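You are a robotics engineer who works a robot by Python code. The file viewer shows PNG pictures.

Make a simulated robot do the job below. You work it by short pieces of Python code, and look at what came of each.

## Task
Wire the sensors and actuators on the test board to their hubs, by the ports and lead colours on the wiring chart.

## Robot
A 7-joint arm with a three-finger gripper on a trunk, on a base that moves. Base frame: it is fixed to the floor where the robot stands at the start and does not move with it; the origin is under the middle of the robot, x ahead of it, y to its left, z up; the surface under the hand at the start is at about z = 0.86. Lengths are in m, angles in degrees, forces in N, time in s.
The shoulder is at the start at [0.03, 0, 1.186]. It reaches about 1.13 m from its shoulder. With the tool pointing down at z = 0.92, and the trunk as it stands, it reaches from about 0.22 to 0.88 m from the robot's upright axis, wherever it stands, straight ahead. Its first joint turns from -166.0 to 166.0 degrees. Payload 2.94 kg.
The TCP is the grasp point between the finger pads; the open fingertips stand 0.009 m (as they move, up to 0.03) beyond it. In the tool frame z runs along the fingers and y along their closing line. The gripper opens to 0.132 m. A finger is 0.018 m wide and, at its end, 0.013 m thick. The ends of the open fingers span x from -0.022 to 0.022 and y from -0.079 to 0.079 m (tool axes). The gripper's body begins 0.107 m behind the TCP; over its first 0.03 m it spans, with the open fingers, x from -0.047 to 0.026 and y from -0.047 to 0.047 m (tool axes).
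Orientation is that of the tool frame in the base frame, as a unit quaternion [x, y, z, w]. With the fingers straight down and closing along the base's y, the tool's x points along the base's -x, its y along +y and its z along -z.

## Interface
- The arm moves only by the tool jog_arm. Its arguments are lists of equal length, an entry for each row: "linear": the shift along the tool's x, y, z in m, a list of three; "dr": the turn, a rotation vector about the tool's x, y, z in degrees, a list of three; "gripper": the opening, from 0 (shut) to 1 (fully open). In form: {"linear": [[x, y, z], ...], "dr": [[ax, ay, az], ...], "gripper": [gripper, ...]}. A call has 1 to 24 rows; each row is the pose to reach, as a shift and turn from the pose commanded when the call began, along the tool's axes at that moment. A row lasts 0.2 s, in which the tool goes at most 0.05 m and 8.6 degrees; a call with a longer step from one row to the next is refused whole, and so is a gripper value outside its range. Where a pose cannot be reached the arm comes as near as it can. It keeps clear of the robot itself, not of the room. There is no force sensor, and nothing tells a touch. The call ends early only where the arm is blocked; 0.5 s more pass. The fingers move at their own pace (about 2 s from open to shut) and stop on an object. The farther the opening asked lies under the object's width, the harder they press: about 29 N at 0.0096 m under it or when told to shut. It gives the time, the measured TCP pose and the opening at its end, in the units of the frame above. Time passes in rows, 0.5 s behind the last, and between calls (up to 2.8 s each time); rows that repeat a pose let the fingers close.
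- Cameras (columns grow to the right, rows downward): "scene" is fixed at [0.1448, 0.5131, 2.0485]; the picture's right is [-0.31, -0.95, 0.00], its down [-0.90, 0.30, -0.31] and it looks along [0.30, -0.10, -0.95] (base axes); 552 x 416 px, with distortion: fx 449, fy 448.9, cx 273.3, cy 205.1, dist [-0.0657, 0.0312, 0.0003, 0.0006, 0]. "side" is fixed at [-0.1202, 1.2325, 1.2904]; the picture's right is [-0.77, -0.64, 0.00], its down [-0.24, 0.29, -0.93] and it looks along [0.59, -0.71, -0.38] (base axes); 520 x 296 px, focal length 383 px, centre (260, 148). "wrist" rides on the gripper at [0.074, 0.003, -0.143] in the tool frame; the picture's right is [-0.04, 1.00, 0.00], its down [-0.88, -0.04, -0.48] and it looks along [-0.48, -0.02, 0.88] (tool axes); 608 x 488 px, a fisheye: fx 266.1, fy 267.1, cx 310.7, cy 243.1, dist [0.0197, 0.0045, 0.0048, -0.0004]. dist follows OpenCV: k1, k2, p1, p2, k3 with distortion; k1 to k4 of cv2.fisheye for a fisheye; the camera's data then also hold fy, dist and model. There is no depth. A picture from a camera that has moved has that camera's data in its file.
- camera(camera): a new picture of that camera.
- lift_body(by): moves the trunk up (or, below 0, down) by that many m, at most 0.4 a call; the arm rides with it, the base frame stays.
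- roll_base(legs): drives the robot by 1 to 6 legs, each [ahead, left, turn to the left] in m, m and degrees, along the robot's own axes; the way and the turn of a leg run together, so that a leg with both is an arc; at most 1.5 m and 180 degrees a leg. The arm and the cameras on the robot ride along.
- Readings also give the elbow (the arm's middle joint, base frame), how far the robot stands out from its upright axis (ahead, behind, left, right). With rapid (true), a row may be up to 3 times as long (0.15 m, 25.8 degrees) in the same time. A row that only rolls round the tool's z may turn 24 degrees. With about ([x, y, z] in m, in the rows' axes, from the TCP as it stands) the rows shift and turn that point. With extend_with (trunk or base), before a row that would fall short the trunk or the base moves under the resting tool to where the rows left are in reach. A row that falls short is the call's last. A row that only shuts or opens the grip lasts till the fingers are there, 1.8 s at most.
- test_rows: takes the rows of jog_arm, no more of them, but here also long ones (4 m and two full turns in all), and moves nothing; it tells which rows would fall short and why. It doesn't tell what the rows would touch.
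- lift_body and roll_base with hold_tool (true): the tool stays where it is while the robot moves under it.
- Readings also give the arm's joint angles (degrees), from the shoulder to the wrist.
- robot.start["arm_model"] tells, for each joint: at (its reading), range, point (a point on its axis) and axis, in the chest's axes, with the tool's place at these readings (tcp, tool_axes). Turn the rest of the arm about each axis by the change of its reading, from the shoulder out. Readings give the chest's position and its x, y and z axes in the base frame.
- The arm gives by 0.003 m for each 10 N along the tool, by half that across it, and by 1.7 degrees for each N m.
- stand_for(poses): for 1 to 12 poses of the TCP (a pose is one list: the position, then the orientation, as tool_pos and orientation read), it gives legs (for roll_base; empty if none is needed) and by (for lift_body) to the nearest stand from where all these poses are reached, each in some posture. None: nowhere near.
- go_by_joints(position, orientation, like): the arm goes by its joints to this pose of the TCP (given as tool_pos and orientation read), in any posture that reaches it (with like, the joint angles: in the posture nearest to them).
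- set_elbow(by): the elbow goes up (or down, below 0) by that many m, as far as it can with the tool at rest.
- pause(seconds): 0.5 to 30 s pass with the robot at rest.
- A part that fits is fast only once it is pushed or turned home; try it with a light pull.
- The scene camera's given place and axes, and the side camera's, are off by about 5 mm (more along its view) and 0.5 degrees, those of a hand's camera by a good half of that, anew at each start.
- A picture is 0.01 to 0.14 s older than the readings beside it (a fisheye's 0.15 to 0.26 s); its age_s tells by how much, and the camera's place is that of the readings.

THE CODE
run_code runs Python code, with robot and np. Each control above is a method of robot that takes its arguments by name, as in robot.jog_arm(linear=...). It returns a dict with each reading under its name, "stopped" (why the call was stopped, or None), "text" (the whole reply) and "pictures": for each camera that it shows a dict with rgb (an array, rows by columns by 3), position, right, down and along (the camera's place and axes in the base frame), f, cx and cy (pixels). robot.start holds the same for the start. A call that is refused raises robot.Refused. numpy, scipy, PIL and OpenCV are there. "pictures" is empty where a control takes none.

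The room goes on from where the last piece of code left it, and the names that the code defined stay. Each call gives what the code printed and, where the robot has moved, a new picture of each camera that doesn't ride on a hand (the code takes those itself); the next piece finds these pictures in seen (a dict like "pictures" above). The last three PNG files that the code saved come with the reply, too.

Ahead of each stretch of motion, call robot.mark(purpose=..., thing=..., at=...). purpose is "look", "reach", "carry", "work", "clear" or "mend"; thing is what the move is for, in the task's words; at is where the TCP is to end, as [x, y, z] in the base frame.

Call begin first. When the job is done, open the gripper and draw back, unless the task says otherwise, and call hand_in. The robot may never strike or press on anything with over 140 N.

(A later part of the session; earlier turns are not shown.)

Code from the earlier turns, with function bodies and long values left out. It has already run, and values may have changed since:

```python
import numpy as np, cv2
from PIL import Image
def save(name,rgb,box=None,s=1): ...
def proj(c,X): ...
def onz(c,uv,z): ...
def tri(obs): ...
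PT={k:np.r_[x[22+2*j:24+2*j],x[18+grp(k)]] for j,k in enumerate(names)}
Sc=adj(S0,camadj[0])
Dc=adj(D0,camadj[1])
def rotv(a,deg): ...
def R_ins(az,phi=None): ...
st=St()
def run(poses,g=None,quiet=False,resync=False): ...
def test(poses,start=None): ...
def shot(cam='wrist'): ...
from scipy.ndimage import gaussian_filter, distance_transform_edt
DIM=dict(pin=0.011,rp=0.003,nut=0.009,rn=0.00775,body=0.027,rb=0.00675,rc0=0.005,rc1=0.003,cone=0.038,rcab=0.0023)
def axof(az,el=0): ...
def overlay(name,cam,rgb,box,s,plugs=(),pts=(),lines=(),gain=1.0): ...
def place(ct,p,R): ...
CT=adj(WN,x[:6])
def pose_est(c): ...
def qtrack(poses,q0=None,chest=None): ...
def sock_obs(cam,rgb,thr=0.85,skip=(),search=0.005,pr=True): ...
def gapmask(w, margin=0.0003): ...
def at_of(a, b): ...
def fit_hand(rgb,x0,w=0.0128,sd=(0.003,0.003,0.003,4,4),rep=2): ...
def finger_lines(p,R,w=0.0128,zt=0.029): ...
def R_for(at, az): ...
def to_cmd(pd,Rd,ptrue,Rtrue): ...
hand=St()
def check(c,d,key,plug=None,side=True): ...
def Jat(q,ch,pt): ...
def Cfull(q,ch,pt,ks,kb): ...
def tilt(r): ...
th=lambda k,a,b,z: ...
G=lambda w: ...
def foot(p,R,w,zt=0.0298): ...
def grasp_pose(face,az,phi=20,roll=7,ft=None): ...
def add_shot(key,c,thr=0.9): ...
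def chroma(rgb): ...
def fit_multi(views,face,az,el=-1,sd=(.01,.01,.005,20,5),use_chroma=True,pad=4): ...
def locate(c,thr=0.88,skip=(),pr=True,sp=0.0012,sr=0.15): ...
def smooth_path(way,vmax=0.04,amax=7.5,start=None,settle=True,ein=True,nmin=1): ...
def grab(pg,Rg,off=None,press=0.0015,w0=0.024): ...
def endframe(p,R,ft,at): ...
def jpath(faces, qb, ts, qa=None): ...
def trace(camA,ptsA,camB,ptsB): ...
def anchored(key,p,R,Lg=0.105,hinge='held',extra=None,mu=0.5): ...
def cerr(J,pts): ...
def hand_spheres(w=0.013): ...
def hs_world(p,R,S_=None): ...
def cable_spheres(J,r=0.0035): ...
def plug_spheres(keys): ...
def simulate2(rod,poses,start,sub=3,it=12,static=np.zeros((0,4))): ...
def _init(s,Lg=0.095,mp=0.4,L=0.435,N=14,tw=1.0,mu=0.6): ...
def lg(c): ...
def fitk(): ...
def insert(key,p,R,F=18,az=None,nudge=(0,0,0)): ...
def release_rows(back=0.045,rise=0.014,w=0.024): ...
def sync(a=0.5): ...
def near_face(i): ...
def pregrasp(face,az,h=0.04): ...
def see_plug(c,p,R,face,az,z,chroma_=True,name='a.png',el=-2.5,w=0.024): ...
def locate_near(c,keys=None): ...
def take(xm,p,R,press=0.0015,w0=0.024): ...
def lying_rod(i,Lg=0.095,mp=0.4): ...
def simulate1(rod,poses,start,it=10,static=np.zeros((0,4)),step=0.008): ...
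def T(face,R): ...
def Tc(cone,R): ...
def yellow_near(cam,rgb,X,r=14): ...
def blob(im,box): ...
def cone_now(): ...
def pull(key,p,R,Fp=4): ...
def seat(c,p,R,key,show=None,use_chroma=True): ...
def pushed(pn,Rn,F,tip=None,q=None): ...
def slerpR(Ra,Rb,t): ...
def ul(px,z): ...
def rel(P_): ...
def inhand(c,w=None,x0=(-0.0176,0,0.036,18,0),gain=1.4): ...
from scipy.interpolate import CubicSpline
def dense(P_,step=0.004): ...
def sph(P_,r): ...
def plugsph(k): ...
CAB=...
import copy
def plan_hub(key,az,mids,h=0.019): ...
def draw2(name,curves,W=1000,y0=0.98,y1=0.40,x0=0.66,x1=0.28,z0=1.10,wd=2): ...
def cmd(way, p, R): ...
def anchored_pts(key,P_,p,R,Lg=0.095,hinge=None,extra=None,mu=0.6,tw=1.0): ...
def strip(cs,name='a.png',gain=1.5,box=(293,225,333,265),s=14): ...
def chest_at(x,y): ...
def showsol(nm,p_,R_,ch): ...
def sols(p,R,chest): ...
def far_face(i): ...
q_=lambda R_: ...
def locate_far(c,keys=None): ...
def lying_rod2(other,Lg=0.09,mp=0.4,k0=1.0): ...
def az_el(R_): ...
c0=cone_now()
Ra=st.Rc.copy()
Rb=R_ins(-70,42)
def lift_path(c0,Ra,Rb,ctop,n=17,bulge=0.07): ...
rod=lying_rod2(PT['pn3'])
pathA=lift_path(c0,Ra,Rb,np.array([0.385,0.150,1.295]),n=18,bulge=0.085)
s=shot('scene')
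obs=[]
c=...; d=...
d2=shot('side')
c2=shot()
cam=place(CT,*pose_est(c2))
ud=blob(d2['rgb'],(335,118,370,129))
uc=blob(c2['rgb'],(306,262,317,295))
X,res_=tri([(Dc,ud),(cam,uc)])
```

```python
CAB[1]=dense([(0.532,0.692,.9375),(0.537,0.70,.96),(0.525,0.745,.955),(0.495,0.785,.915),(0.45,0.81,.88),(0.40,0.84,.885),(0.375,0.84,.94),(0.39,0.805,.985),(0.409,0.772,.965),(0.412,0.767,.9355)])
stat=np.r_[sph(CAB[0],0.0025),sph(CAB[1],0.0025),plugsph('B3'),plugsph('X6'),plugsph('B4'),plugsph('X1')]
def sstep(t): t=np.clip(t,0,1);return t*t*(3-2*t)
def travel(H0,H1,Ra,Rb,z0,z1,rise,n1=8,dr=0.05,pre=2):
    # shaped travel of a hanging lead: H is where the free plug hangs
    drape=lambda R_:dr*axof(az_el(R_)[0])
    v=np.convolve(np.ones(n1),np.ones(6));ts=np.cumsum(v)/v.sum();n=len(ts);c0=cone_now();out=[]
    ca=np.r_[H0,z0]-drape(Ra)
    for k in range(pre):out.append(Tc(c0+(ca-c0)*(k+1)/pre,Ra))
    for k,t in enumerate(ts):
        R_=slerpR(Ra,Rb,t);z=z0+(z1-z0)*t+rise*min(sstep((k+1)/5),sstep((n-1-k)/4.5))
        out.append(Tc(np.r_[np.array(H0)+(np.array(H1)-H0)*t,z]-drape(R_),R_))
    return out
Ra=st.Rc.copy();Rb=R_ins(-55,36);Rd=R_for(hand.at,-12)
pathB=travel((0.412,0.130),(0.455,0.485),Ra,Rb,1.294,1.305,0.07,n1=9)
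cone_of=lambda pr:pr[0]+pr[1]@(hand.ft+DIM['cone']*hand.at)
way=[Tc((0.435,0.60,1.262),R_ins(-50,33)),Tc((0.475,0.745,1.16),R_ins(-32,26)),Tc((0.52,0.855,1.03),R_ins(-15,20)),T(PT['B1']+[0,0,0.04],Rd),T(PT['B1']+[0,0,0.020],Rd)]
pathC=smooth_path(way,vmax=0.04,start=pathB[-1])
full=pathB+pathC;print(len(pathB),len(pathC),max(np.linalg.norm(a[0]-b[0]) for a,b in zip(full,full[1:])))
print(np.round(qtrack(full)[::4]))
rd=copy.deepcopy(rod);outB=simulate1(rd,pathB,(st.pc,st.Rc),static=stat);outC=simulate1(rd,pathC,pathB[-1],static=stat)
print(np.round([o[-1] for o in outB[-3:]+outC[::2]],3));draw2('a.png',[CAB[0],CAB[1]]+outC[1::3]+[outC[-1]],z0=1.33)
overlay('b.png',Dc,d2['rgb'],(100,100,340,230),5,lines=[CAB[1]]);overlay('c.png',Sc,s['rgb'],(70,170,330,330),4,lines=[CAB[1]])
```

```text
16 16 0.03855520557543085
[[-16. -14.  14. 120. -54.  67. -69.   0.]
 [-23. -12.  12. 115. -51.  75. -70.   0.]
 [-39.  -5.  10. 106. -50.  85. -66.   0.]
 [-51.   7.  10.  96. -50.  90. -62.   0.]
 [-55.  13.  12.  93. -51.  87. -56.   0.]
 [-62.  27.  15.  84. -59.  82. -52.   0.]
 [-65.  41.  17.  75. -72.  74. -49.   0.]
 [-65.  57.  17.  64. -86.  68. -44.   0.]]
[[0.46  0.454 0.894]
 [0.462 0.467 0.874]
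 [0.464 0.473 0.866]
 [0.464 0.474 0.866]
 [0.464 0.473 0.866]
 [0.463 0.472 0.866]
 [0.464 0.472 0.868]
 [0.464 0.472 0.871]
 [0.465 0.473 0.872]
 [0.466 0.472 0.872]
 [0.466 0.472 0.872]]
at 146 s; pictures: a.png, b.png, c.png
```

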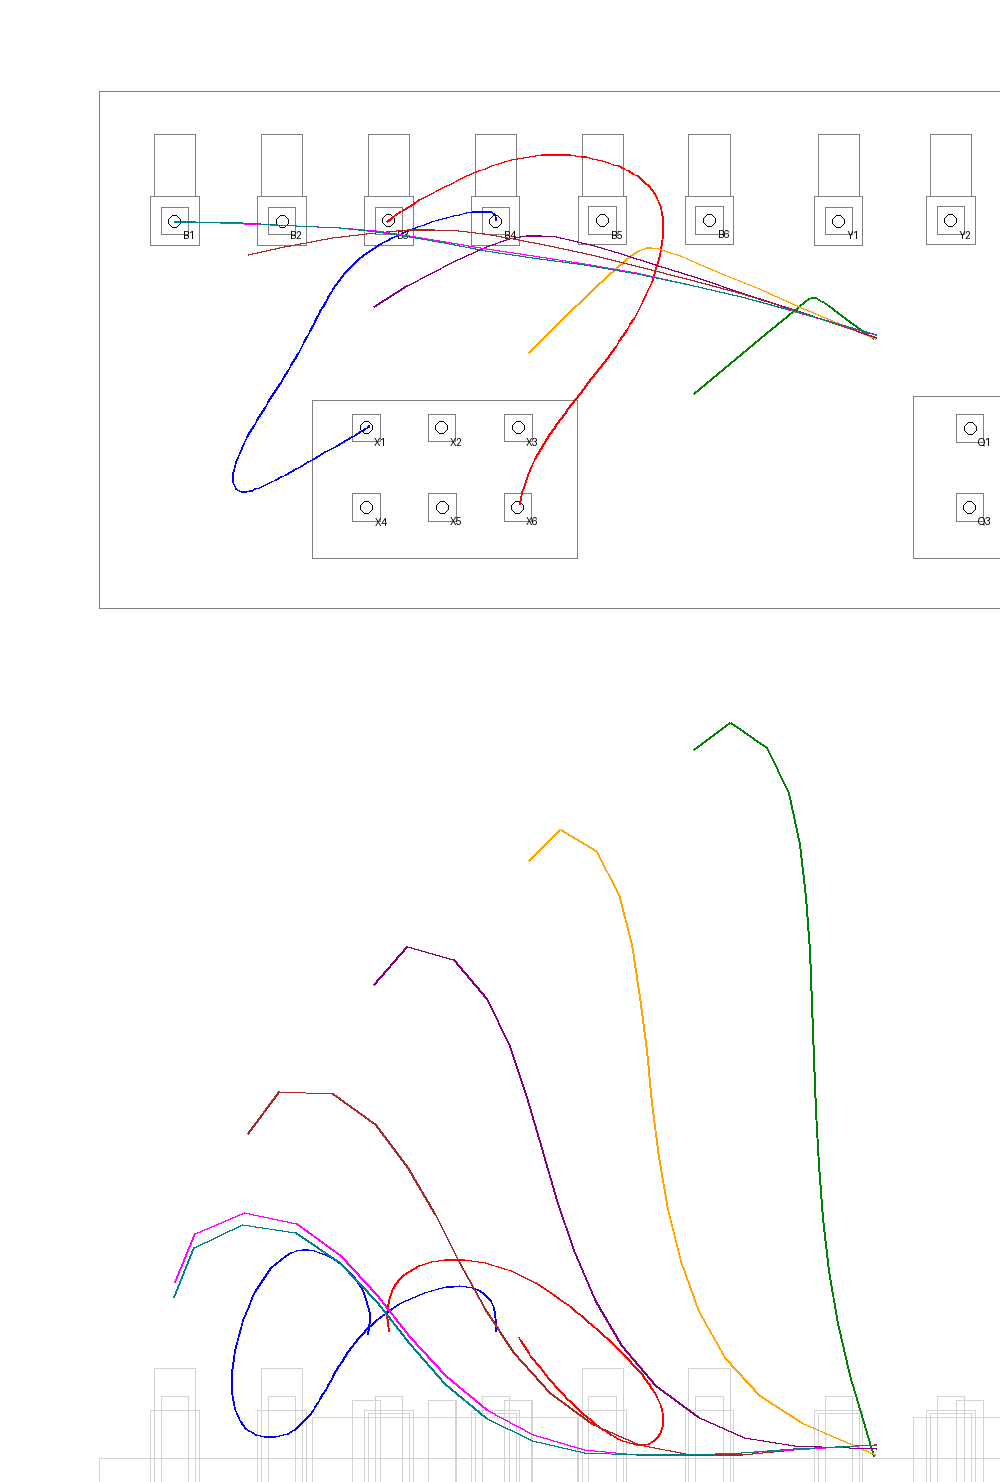

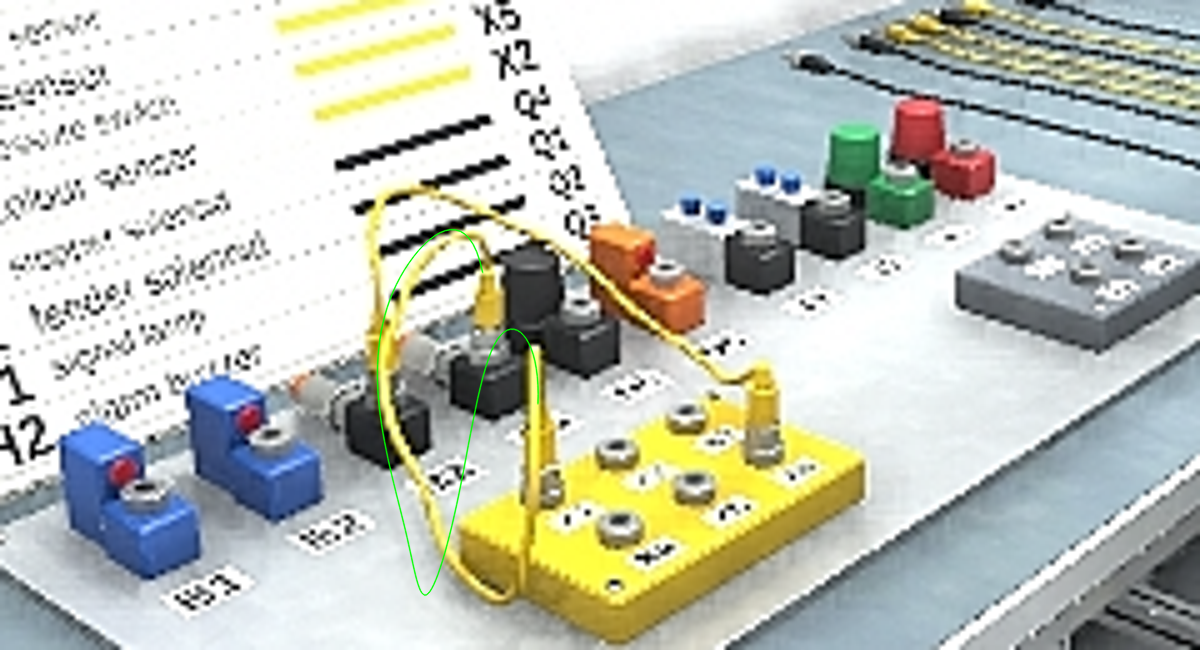

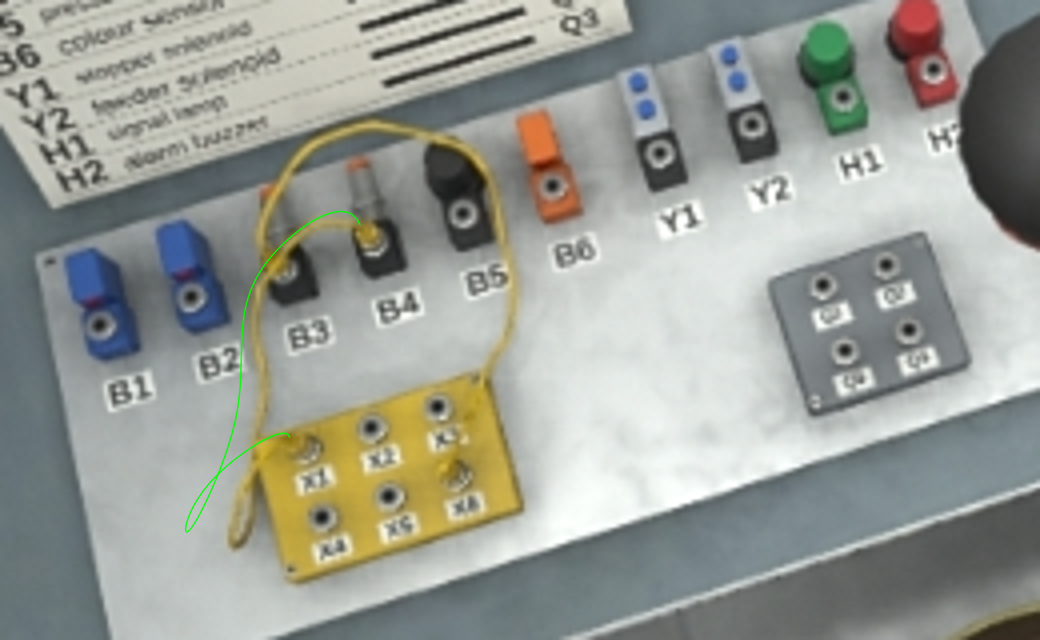

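```python
Rb=R_ins(-60,36)
pathB=travel((0.412,0.130),(0.442,0.497),Ra,Rb,1.294,1.305,0.07,n1=9)
pathC1=smooth_path([Tc((0.425,0.61,1.262),R_ins(-55,33)),Tc((0.45,0.745,1.165),R_ins(-40,27))],vmax=0.04,start=pathB[-1])
print(len(pathB+pathC1),test(pathB+pathC1))
r=run(pathB+pathC1,g=0);sync()
c=shot();s=shot('scene');d=shot('side');save('a.png',d['rgb'],box=(100,20,380,240),s=4);save('b.png',s['rgb'],box=(70,170,330,330),s=4)
```

```text
25 every row is in reach
t 149.8 p [0.3978 0.5258 1.3545] err mm [-0.7  0.  -1. ] deg [-0.28  0.12  0.03] w 0.0134 q [-52.2, 8.4, 10.4, 92.7, -47.9, 94.3, -59.0] chest z 1.2077
t 153.3 p [0.4233 0.7617 1.1593] err mm [-3.6 -2.2 -0.5] deg [-0.36 -0.16  0.17] w 0.0134 q [-65.9, 35.9, 15.2, 75.5, -59.5, 85.7, -50.7] chest z 1.2087
at 154 s; pictures: scene, side, a.png, b.png
```

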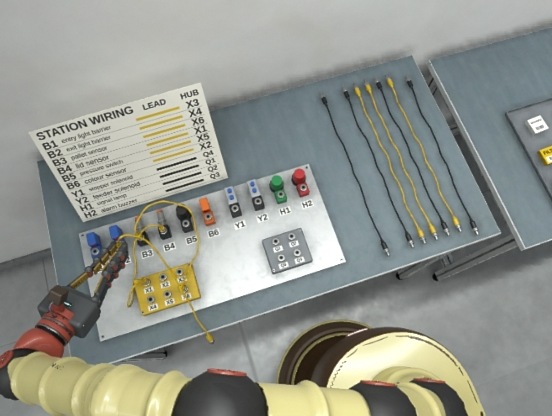

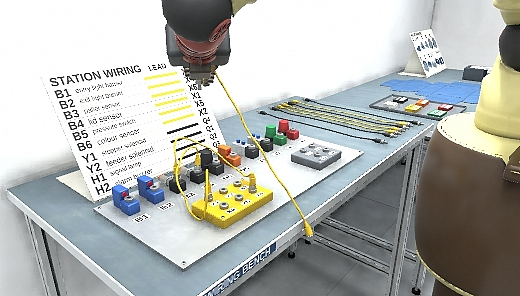

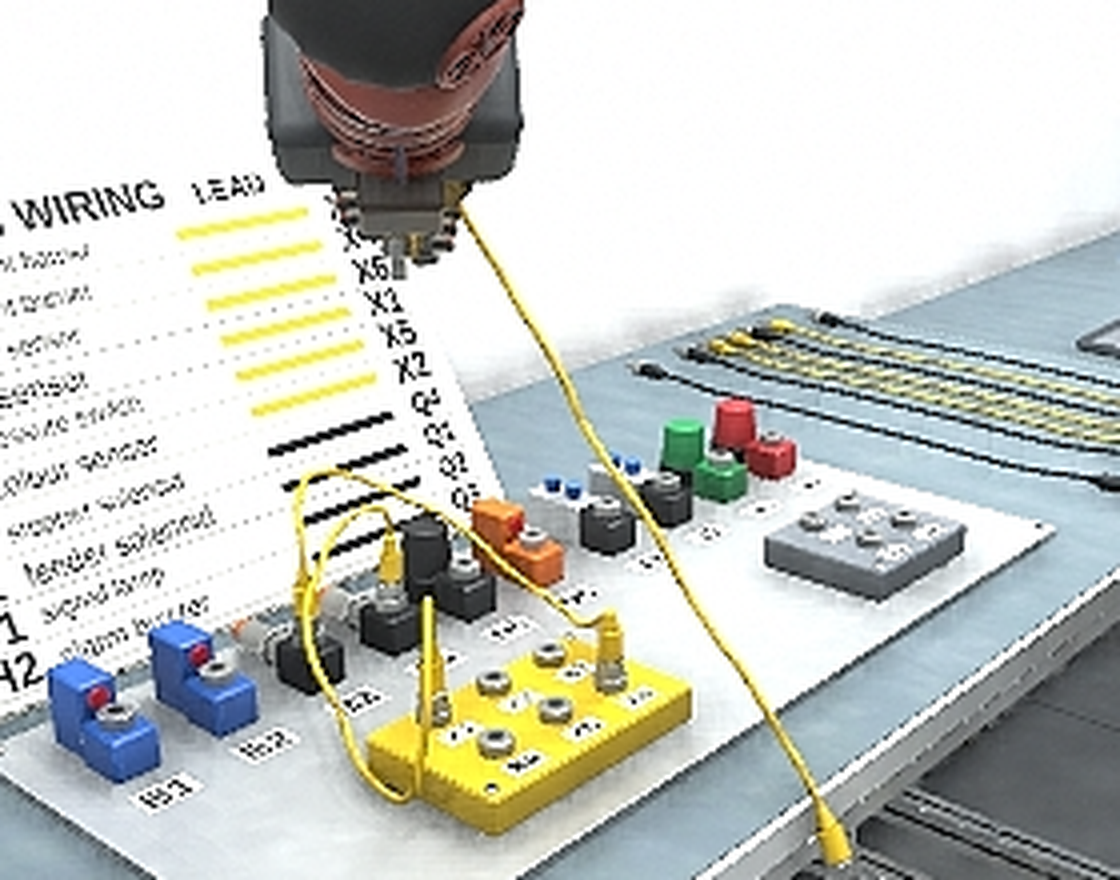

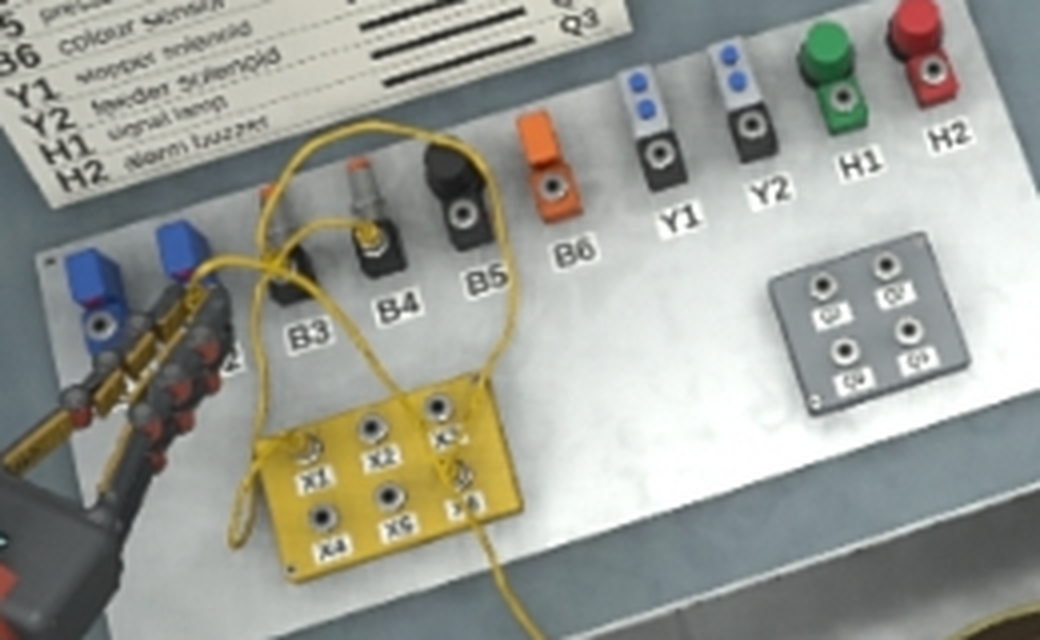

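```python
c=shot();s=shot('scene');d=shot('side');save('a.png',d['rgb'],box=(100,20,400,296),s=4);save('b.png',s['rgb'],box=(70,170,330,380),s=4);save('c.png',c['rgb'],s=2)
print(d['age_s'],s['age_s'])
```

```text
0.104 0.108
at 154 s; pictures: a.png, b.png, c.png
```

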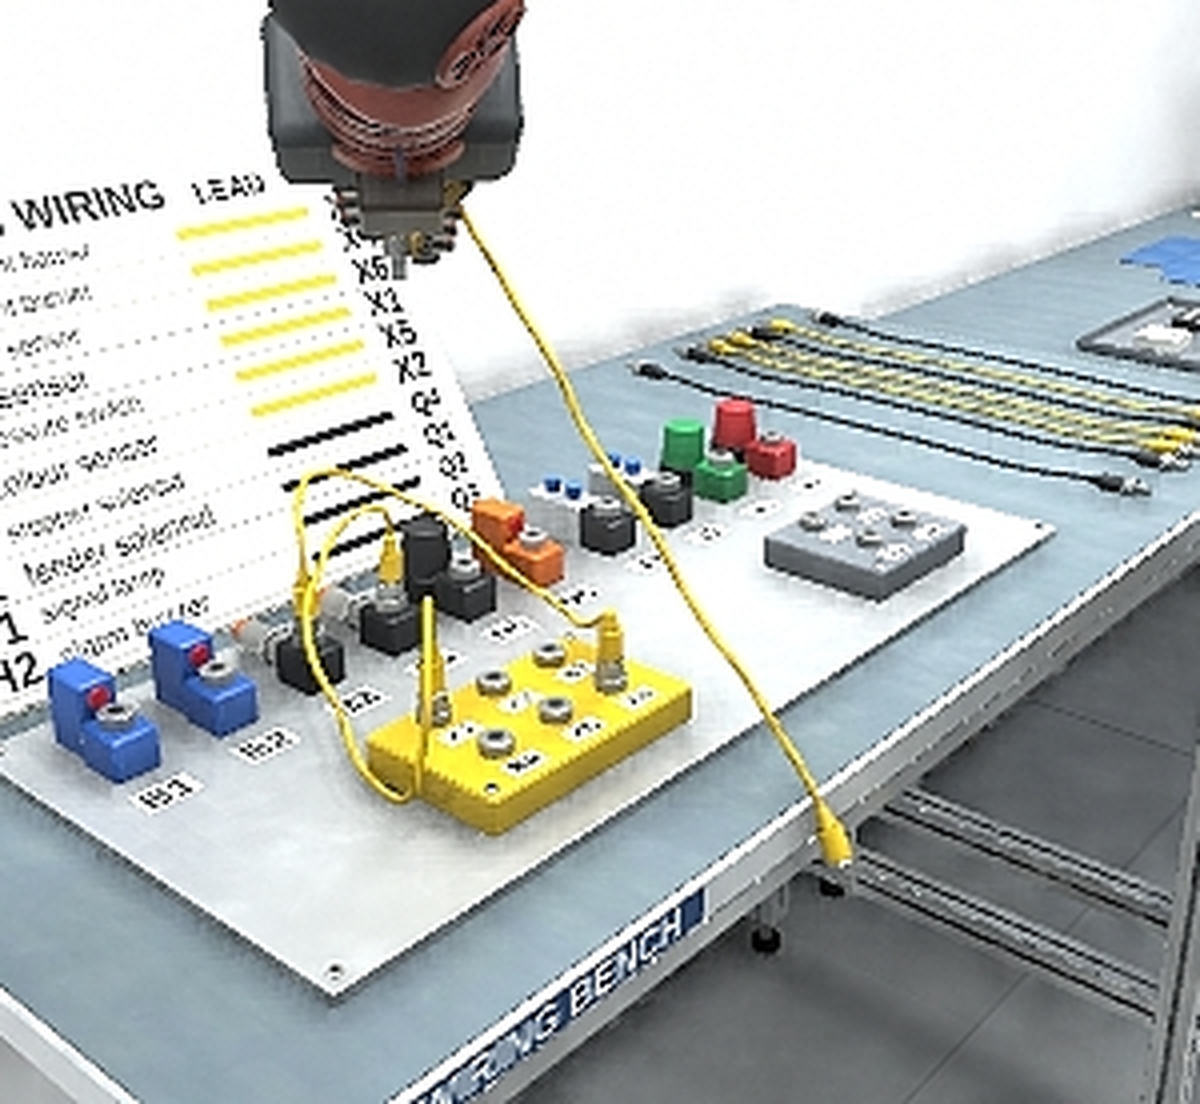

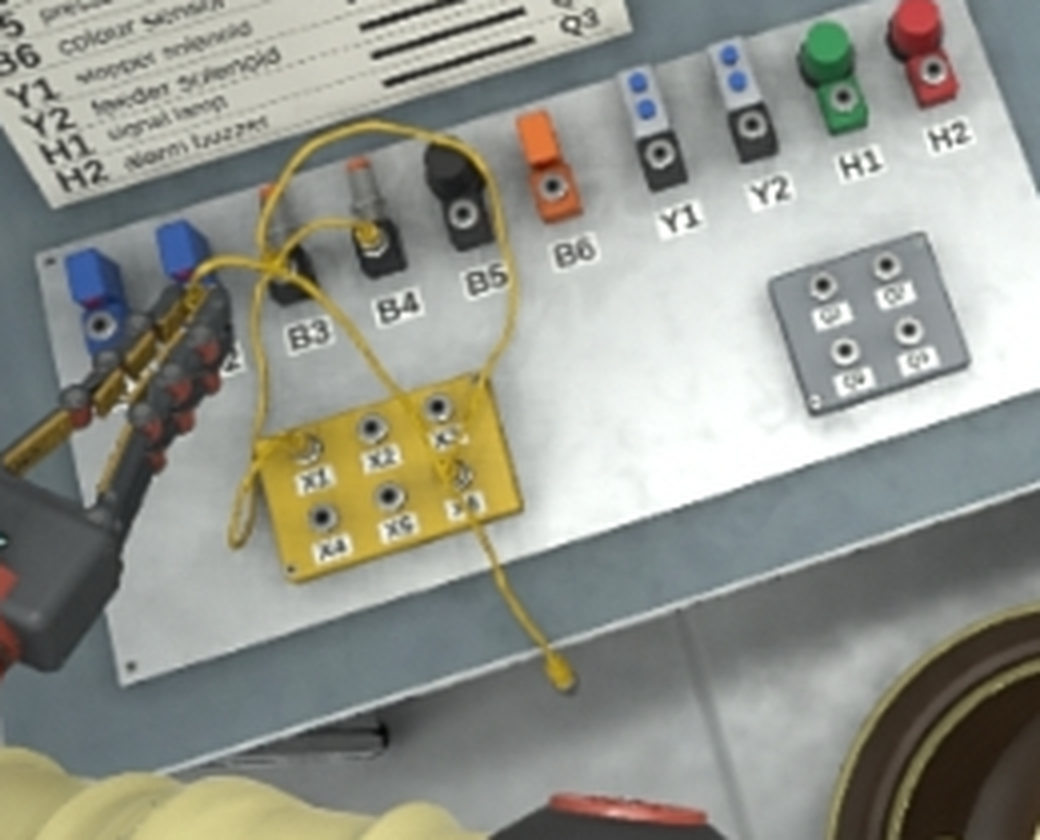

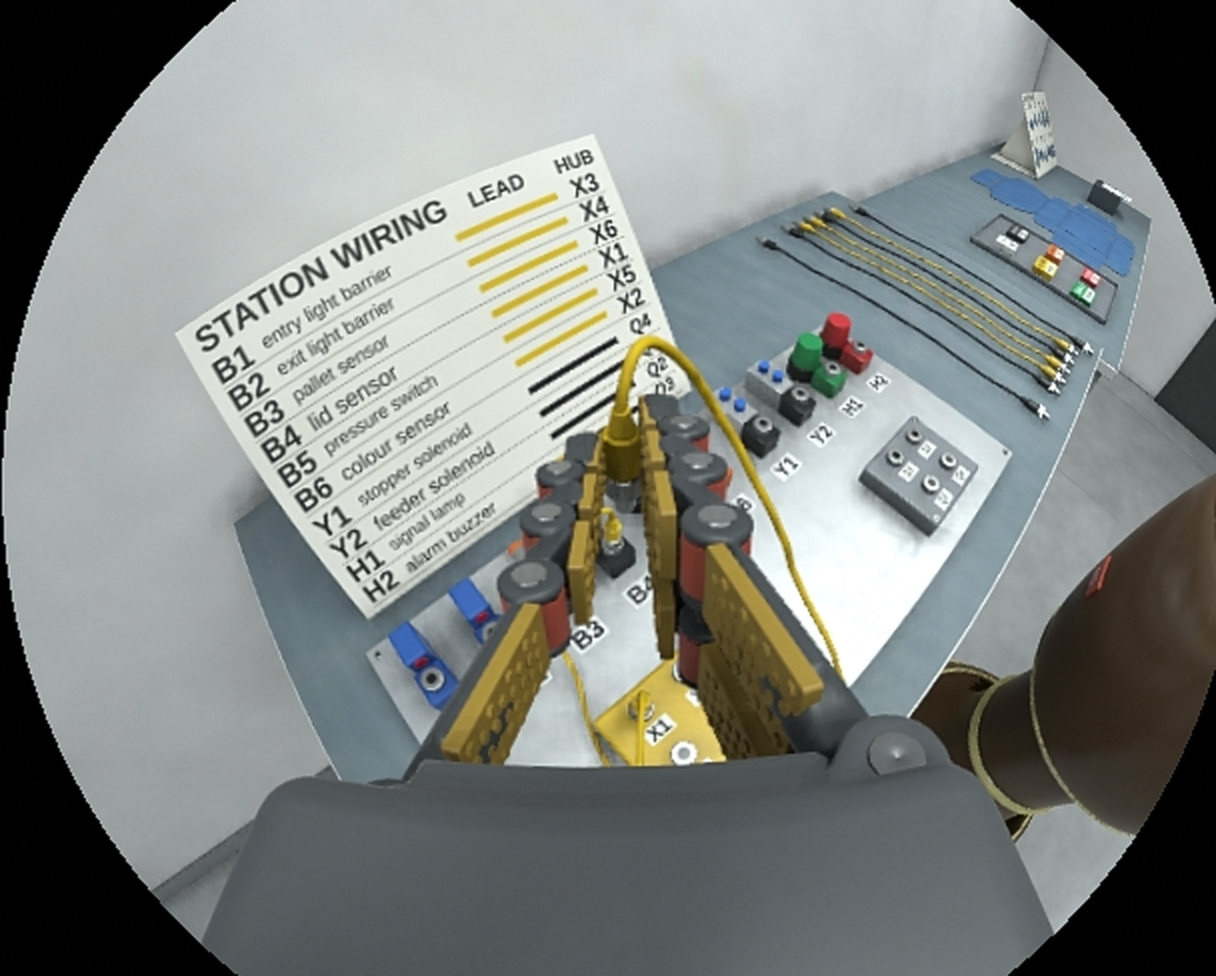

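```python
X,res_=tri([(Sc,np.array([210.2,337.5])),(Dc,np.array([308.,230.]))]);print(X,res_)
def trace(cams,P0,it=40,sig=1.0,sm=3.0,fixed=(0,-1),dark=False):
    # pull a polyline onto the lead's ridge in several pictures
    from scipy.ndimage import map_coordinates
    ims=[]
    for cm,rgb in cams:
        a=-rgb.astype(float).mean(2) if dark else chroma(rgb)[...,0]
        ims.append(gaussian_filter(a,sig)-gaussian_filter(a,3*sig))
    P_=np.array(P0,float);n=len(P_);t=np.linspace(0,n-1,n*6);free=[i for i in range(n) if i not in[f%n for f in fixed]]
    def cost(x):
        Q=P_.copy();Q[free]=x.reshape(-1,3);D=CubicSpline(np.arange(n),Q)(t);e=0
        for (cm,_),im in zip(cams,ims):
            u=proj(cm,D);e-=np.clip(map_coordinates(im,[u[:,1],u[:,0]],order=1,mode='nearest'),-10,25).mean()
        return e+sm*1e3*(np.diff(Q,2,axis=0)**2).sum()/n+2e3*((Q-P_)**2).sum()/n
    from scipy.optimize import minimize
    s_=minimize(lambda x:cost(x*1e-3),P_[free].ravel()*1e3,method='L-BFGS-B',options=dict(maxiter=it,eps=0.05));P_[free]=s_.x.reshape(-1,3)*1e-3;return P_
for us,ud in[((196.5,320),(292.5,200)),((190,300),(275,172)),((168,267),(245,128))]:print(tri([(Sc,np.array(us,float)),(Dc,np.array(ud,float))]))
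print(cone_now(),st.r['clock'])
save('a.png',d['rgb'],box=(280,185,335,250),s=14);save('b.png',s['rgb'],box=(180,305,235,355),s=14)
```

```text
[0.2326 0.6545 0.8358] [array([-0.2, -0.2]), array([0.3, 0.1])]
(array([0.274 , 0.6655, 0.8982]), [array([1.5, 1.5]), array([-2.5, -0.6])])
(array([0.3208, 0.6626, 0.9461]), [array([1. , 0.9]), array([-1.5, -0.4])])
(array([0.3926, 0.6783, 1.0324]), [array([1.9, 1.4]), array([-2.5, -0.7])])
[0.4482 0.7439 1.1649] 153.3
at 154 s; pictures: a.png, b.png
```

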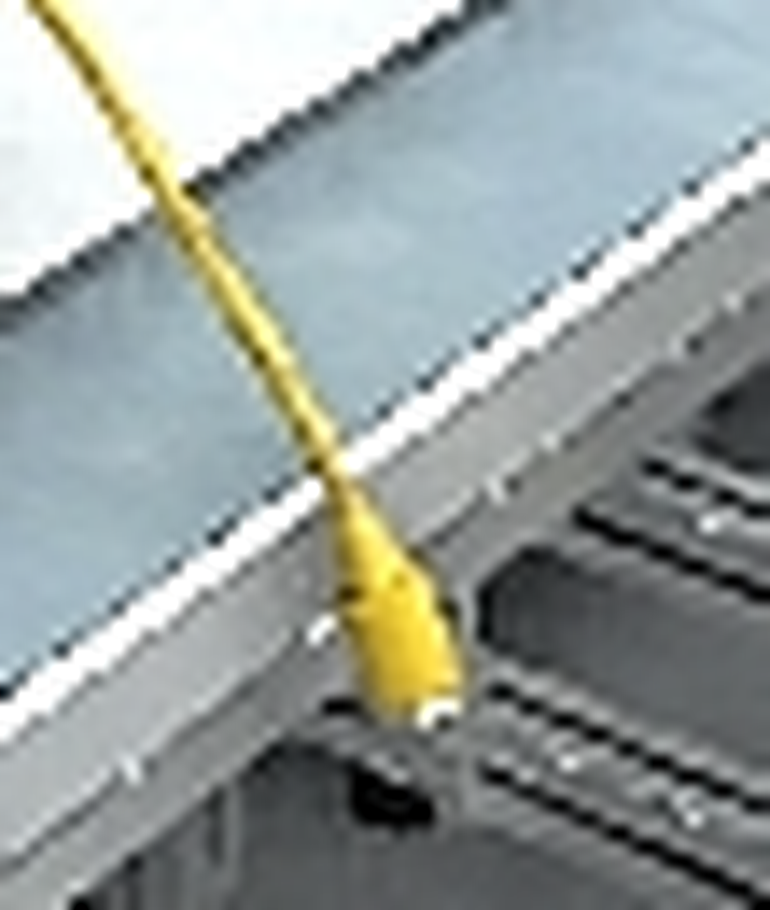

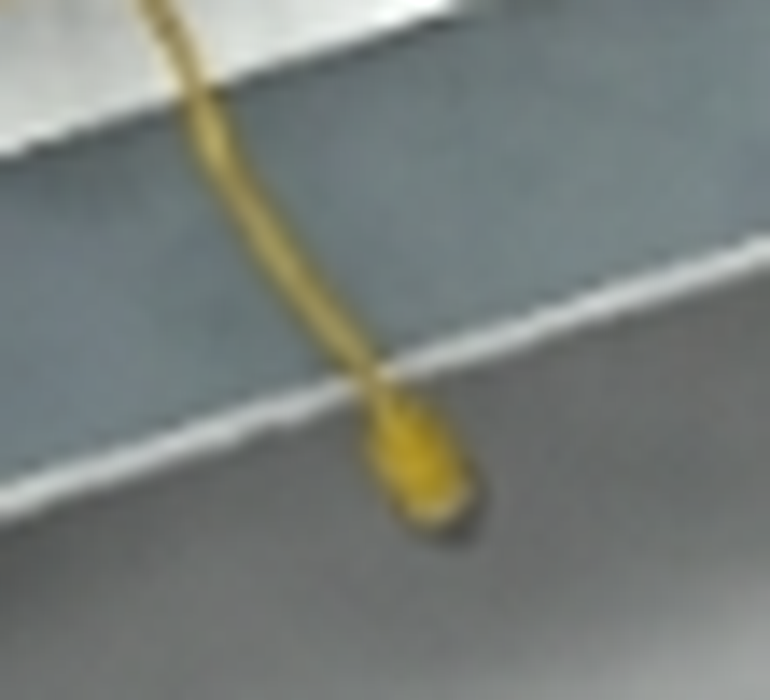

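```python
def R_tilt(az_tool,az_plug,tiltdeg):
    return rotv(np.cross([0,0,1.],axof(az_plug)),tiltdeg)@R_for(hand.at,az_tool)
Rb=R_tilt(-55,-100,18);dr=0.045*axof(-100)
ca=np.r_[0.272,0.655,1.305]-dr
p1=smooth_path([Tc((0.36,0.72,1.255),slerpR(st.Rc,Rb,.6)),Tc(ca,Rb)],vmax=0.04,settle=False)
p1+= [Tc(ca+[0,0,0.012],Rb)]
H0=np.array([0.272,0.655]);H1=np.array([0.45,0.495])
v=np.convolve(np.ones(7),np.ones(6));ts=np.cumsum(v)/v.sum();n=len(ts);p2=[]
for k,t in enumerate(ts):
    z=1.305+0.03*min(sstep((k+2)/3),sstep((n-1-k)/3.5));p2.append(Tc(np.r_[H0+(H1-H0)*t,z]-dr,Rb))
p2+=[Tc(np.r_[H1,1.298]-dr,Rb)]
pathM=p1+p2;print(len(pathM),max(np.linalg.norm(a[0]-b[0]) for a,b in zip(pathM,pathM[1:])));print(np.round(qtrack(pathM)[::3]));print(test(pathM))
```

```text
20 0.03972607346496283
[[-67.  35.  15.  76. -58.  87. -49.   0.]
 [-71.  26.  13.  79. -51.  96. -41.   0.]
 [-76.  21.  12.  81. -47. 103. -35.   0.]
 [-73.  18.  12.  83. -48. 102. -38.   0.]
 [-65.  14.  13.  88. -52.  96. -41.   0.]
 [-57.  11.  14.  91. -56.  89. -44.   0.]
 [-54.  11.  15.  93. -57.  84. -43.   0.]]
every row is in reach
at 154 s; pictures: scene, side
```

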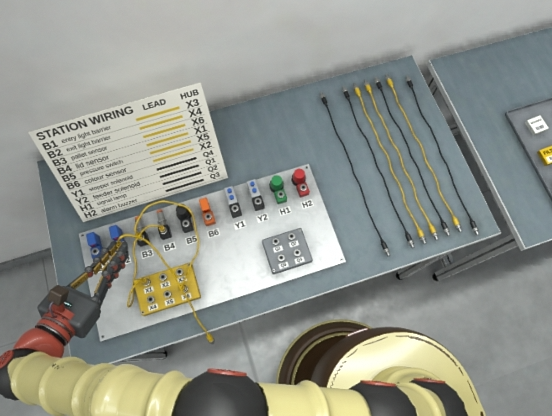

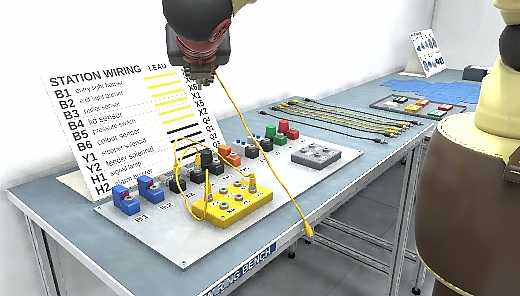

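```python
pathM[-1]=Tc(np.r_[H1,1.294]-dr,Rb)
robot.mark(purpose='mend',thing='free end of the yellow lead, back onto the board',at=pathM[-1][0].tolist())
r=run(pathM,g=0);sync()
c=shot();s=shot('scene');d=shot('side');save('a.png',d['rgb'],box=(100,0,400,260),s=4);save('b.png',s['rgb'],box=(70,170,330,380),s=4);save('c.png',c['rgb'],s=2)
```

```text
t 158.6 p [0.4405 0.5658 1.2895] err mm [-1.   1.1 -1.8] deg [-0.2   0.18 -0.  ] w 0.0134 q [-53.9, 11.0, 16.6, 93.3, -57.3, 84.1, -42.0] chest z 1.2071
at 159 s; pictures: scene, side, a.png, b.png, c.png
```

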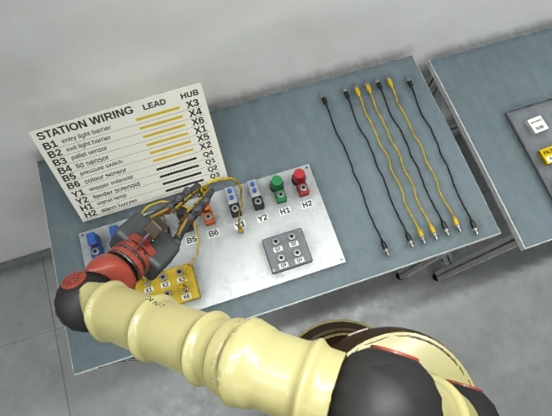

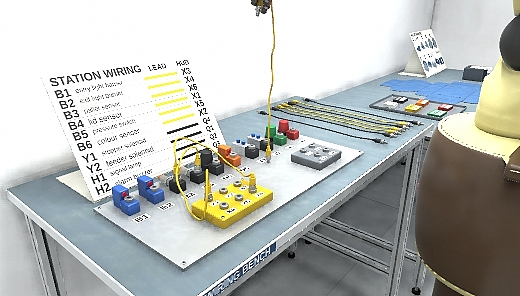

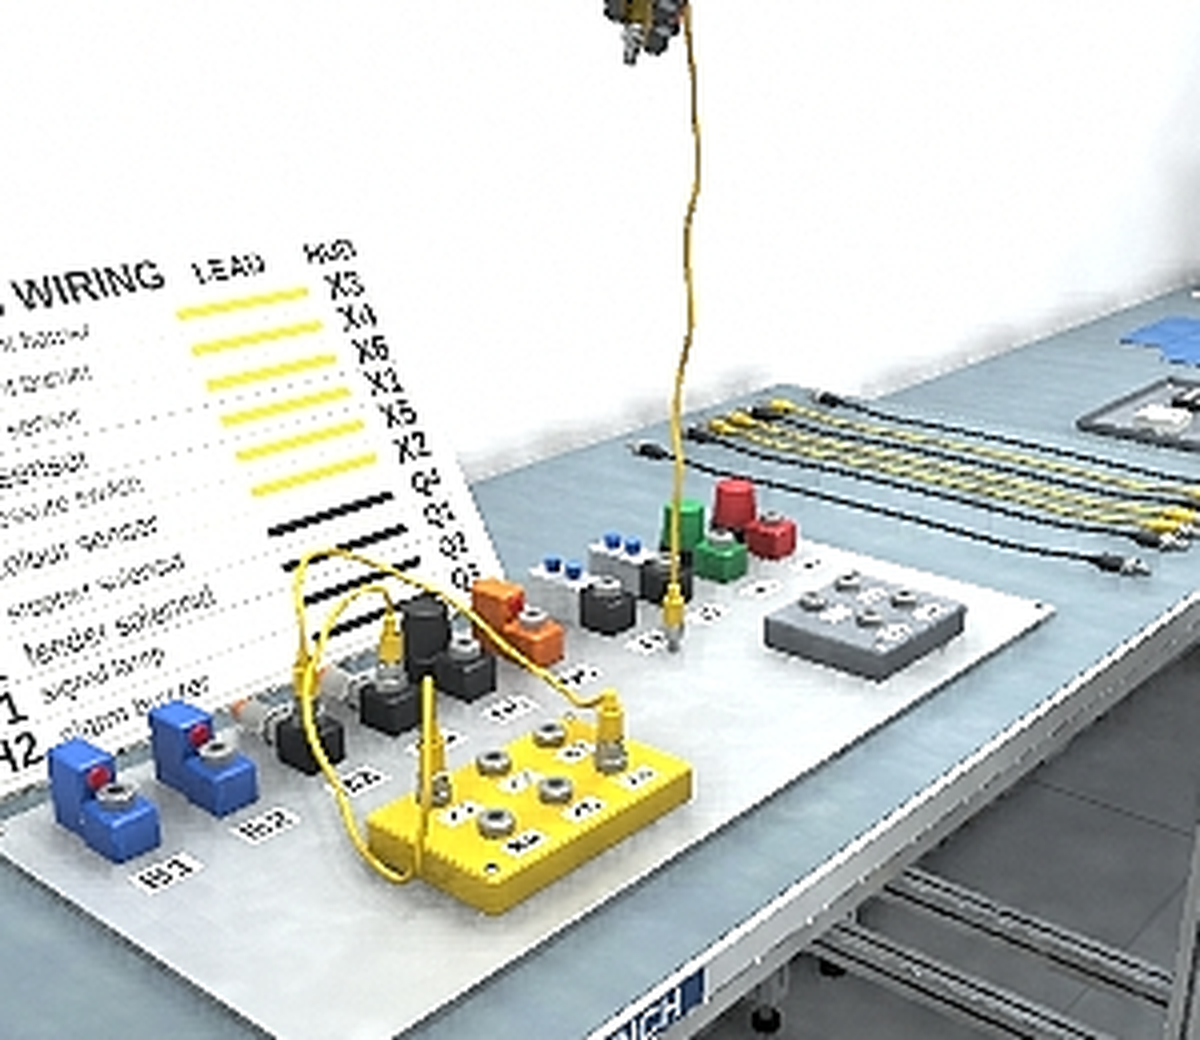

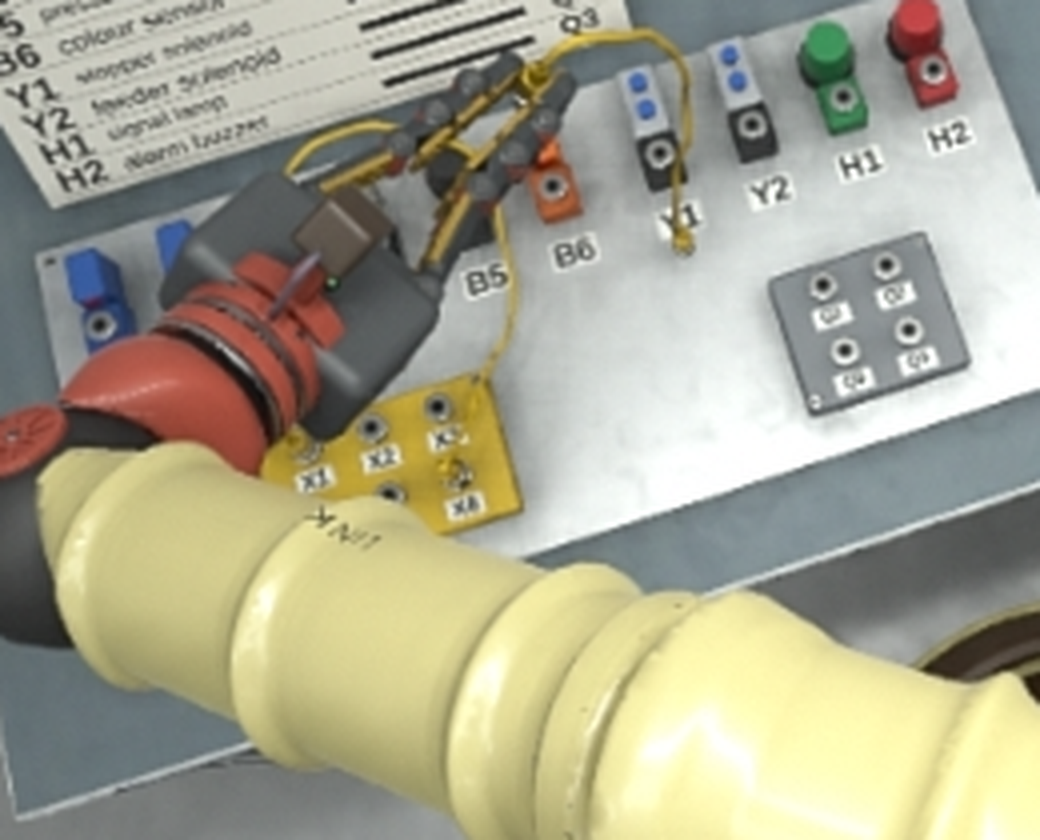

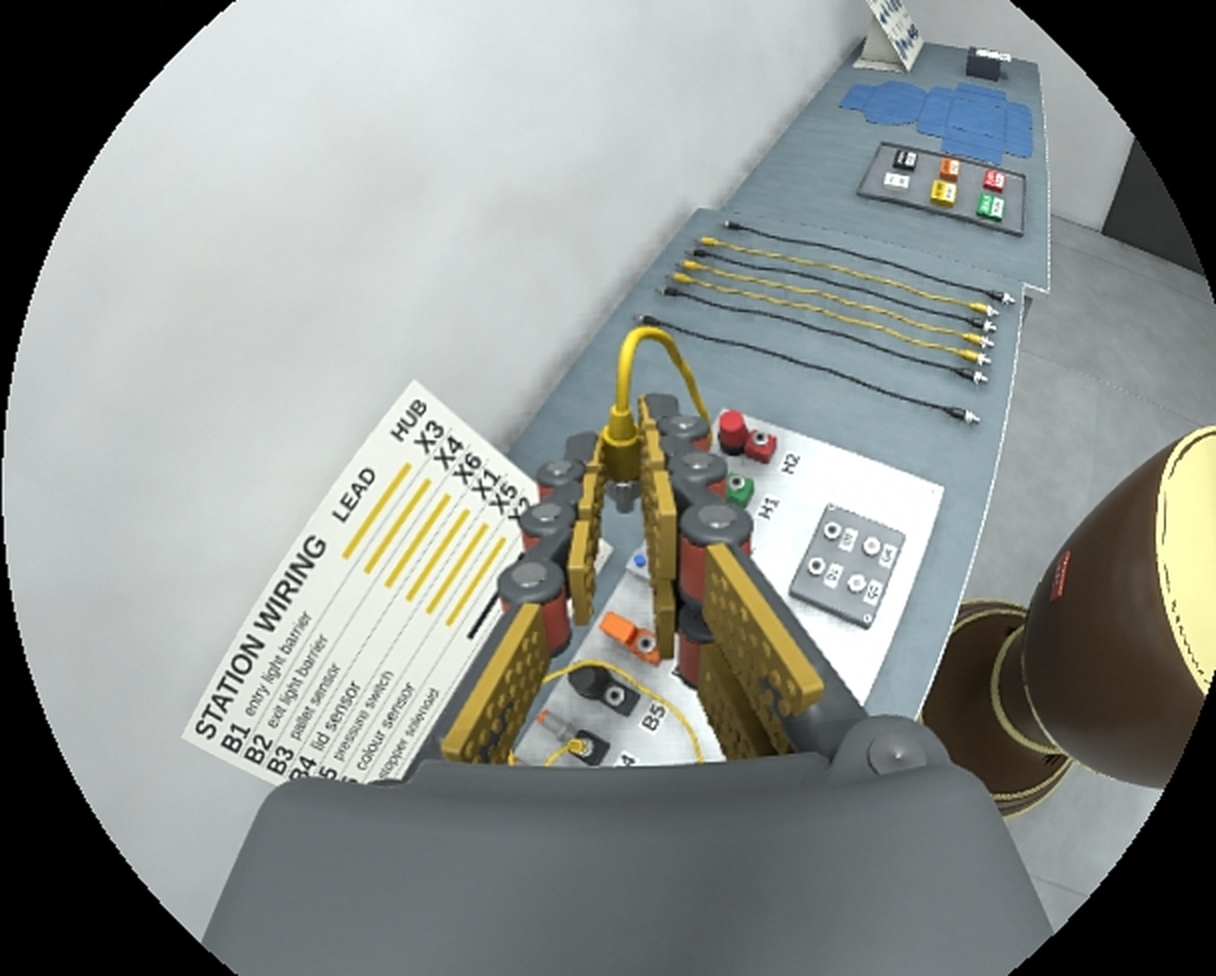

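```python
s2=shot('scene');d2=shot('side')
us=blob(s2['rgb'],(232,224,250,238));ud=blob(d2['rgb'],(260,147,278,162));print(us,ud,tri([(Sc,us),(Dc,ud)]),cone_now())
print(onz(Dc,np.array([[268.5,162.5]]),.8645))
Image.fromarray(np.hstack([overlay(None,Dc,x['rgb'],(250,130,290,175),12) for x in (d,d2)]+[overlay(None,Sc,x['rgb'],(225,200,265,245),12) for x in (s2,)])).save('a.png')
```

```text
[241. 229.] [268. 151.] (array([0.4703, 0.4943, 0.8994]), [array([-0.2, -0.2]), array([0.3, 0.1])]) [0.4573 0.5399 1.2931]
[[0.4713 0.4915 0.8645]]
at 160 s; pictures: a.png
```

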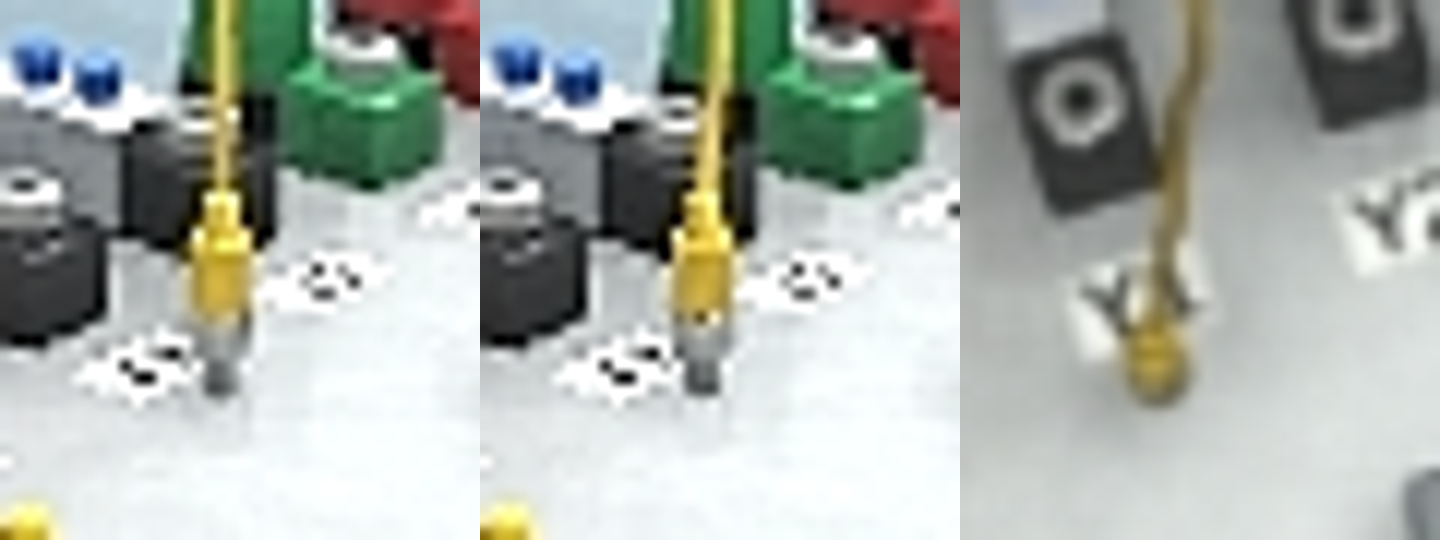

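```python
x=inhand(c,x0=np.r_[hand.ft,18.8,-0.5]);Rd=R_for(hand.at,-12)
way=[Tc((0.458,0.585,1.281),Rb),Tc((0.462,0.645,1.21),R_tilt(-48,-100,15)),Tc((0.478,0.755,1.10),R_tilt(-32,-100,8)),Tc((0.518,0.86,1.012),R_tilt(-15,-100,1)),T(PT['B1']+[0,0,0.04],Rd),T(PT['B1']+[0,0,0.022],Rd)]
pathC=smooth_path(way,vmax=0.042);print(len(pathC),test(pathC))
robot.mark(purpose='carry',thing='yellow lead to B1',at=way[-1][0].tolist())
r=run(pathC,g=0);sync()
c=shot();s=shot('scene');d=shot('side');x=inhand(c,x0=x);hand.ft=x[:3];hand.at=at_of(*x[3:]);p,R=check(c,d,'B1');save('c.png',c['rgb'],s=2)
```

```text
in hand [-0.0179 -0.0005  0.037  18.5538  0.9399] 20.7
15 every row is in reach
t 163.5 p [0.5031 0.8857 0.9508] err mm [-0.5  1.3  0.8] deg [ 0.02 -0.16 -0.02] w 0.0134 q [-65.5, 58.1, 20.2, 61.5, -87.1, 67.9, -41.8] chest z 1.2079
in hand [-0.0187 -0.0006  0.0373 17.4308  0.9995] 19.1
  locate ['B1', 'B2', 'B5', 'B6', 'X3', 'Y1', 'Y2'] d mm [0.2 1.5 0. ] deg [-0.02 -0.07 -0.07] max res px 0.15 | true-cmd [-0.9  1.3 -0.1] [-0.01 -0.09 -0.11]
tip-socket mm [-0.7  2.8  7.8] axis [ 0.9 -1.8]
at 164 s; pictures: scene, side, a.png, b.png, c.png
```

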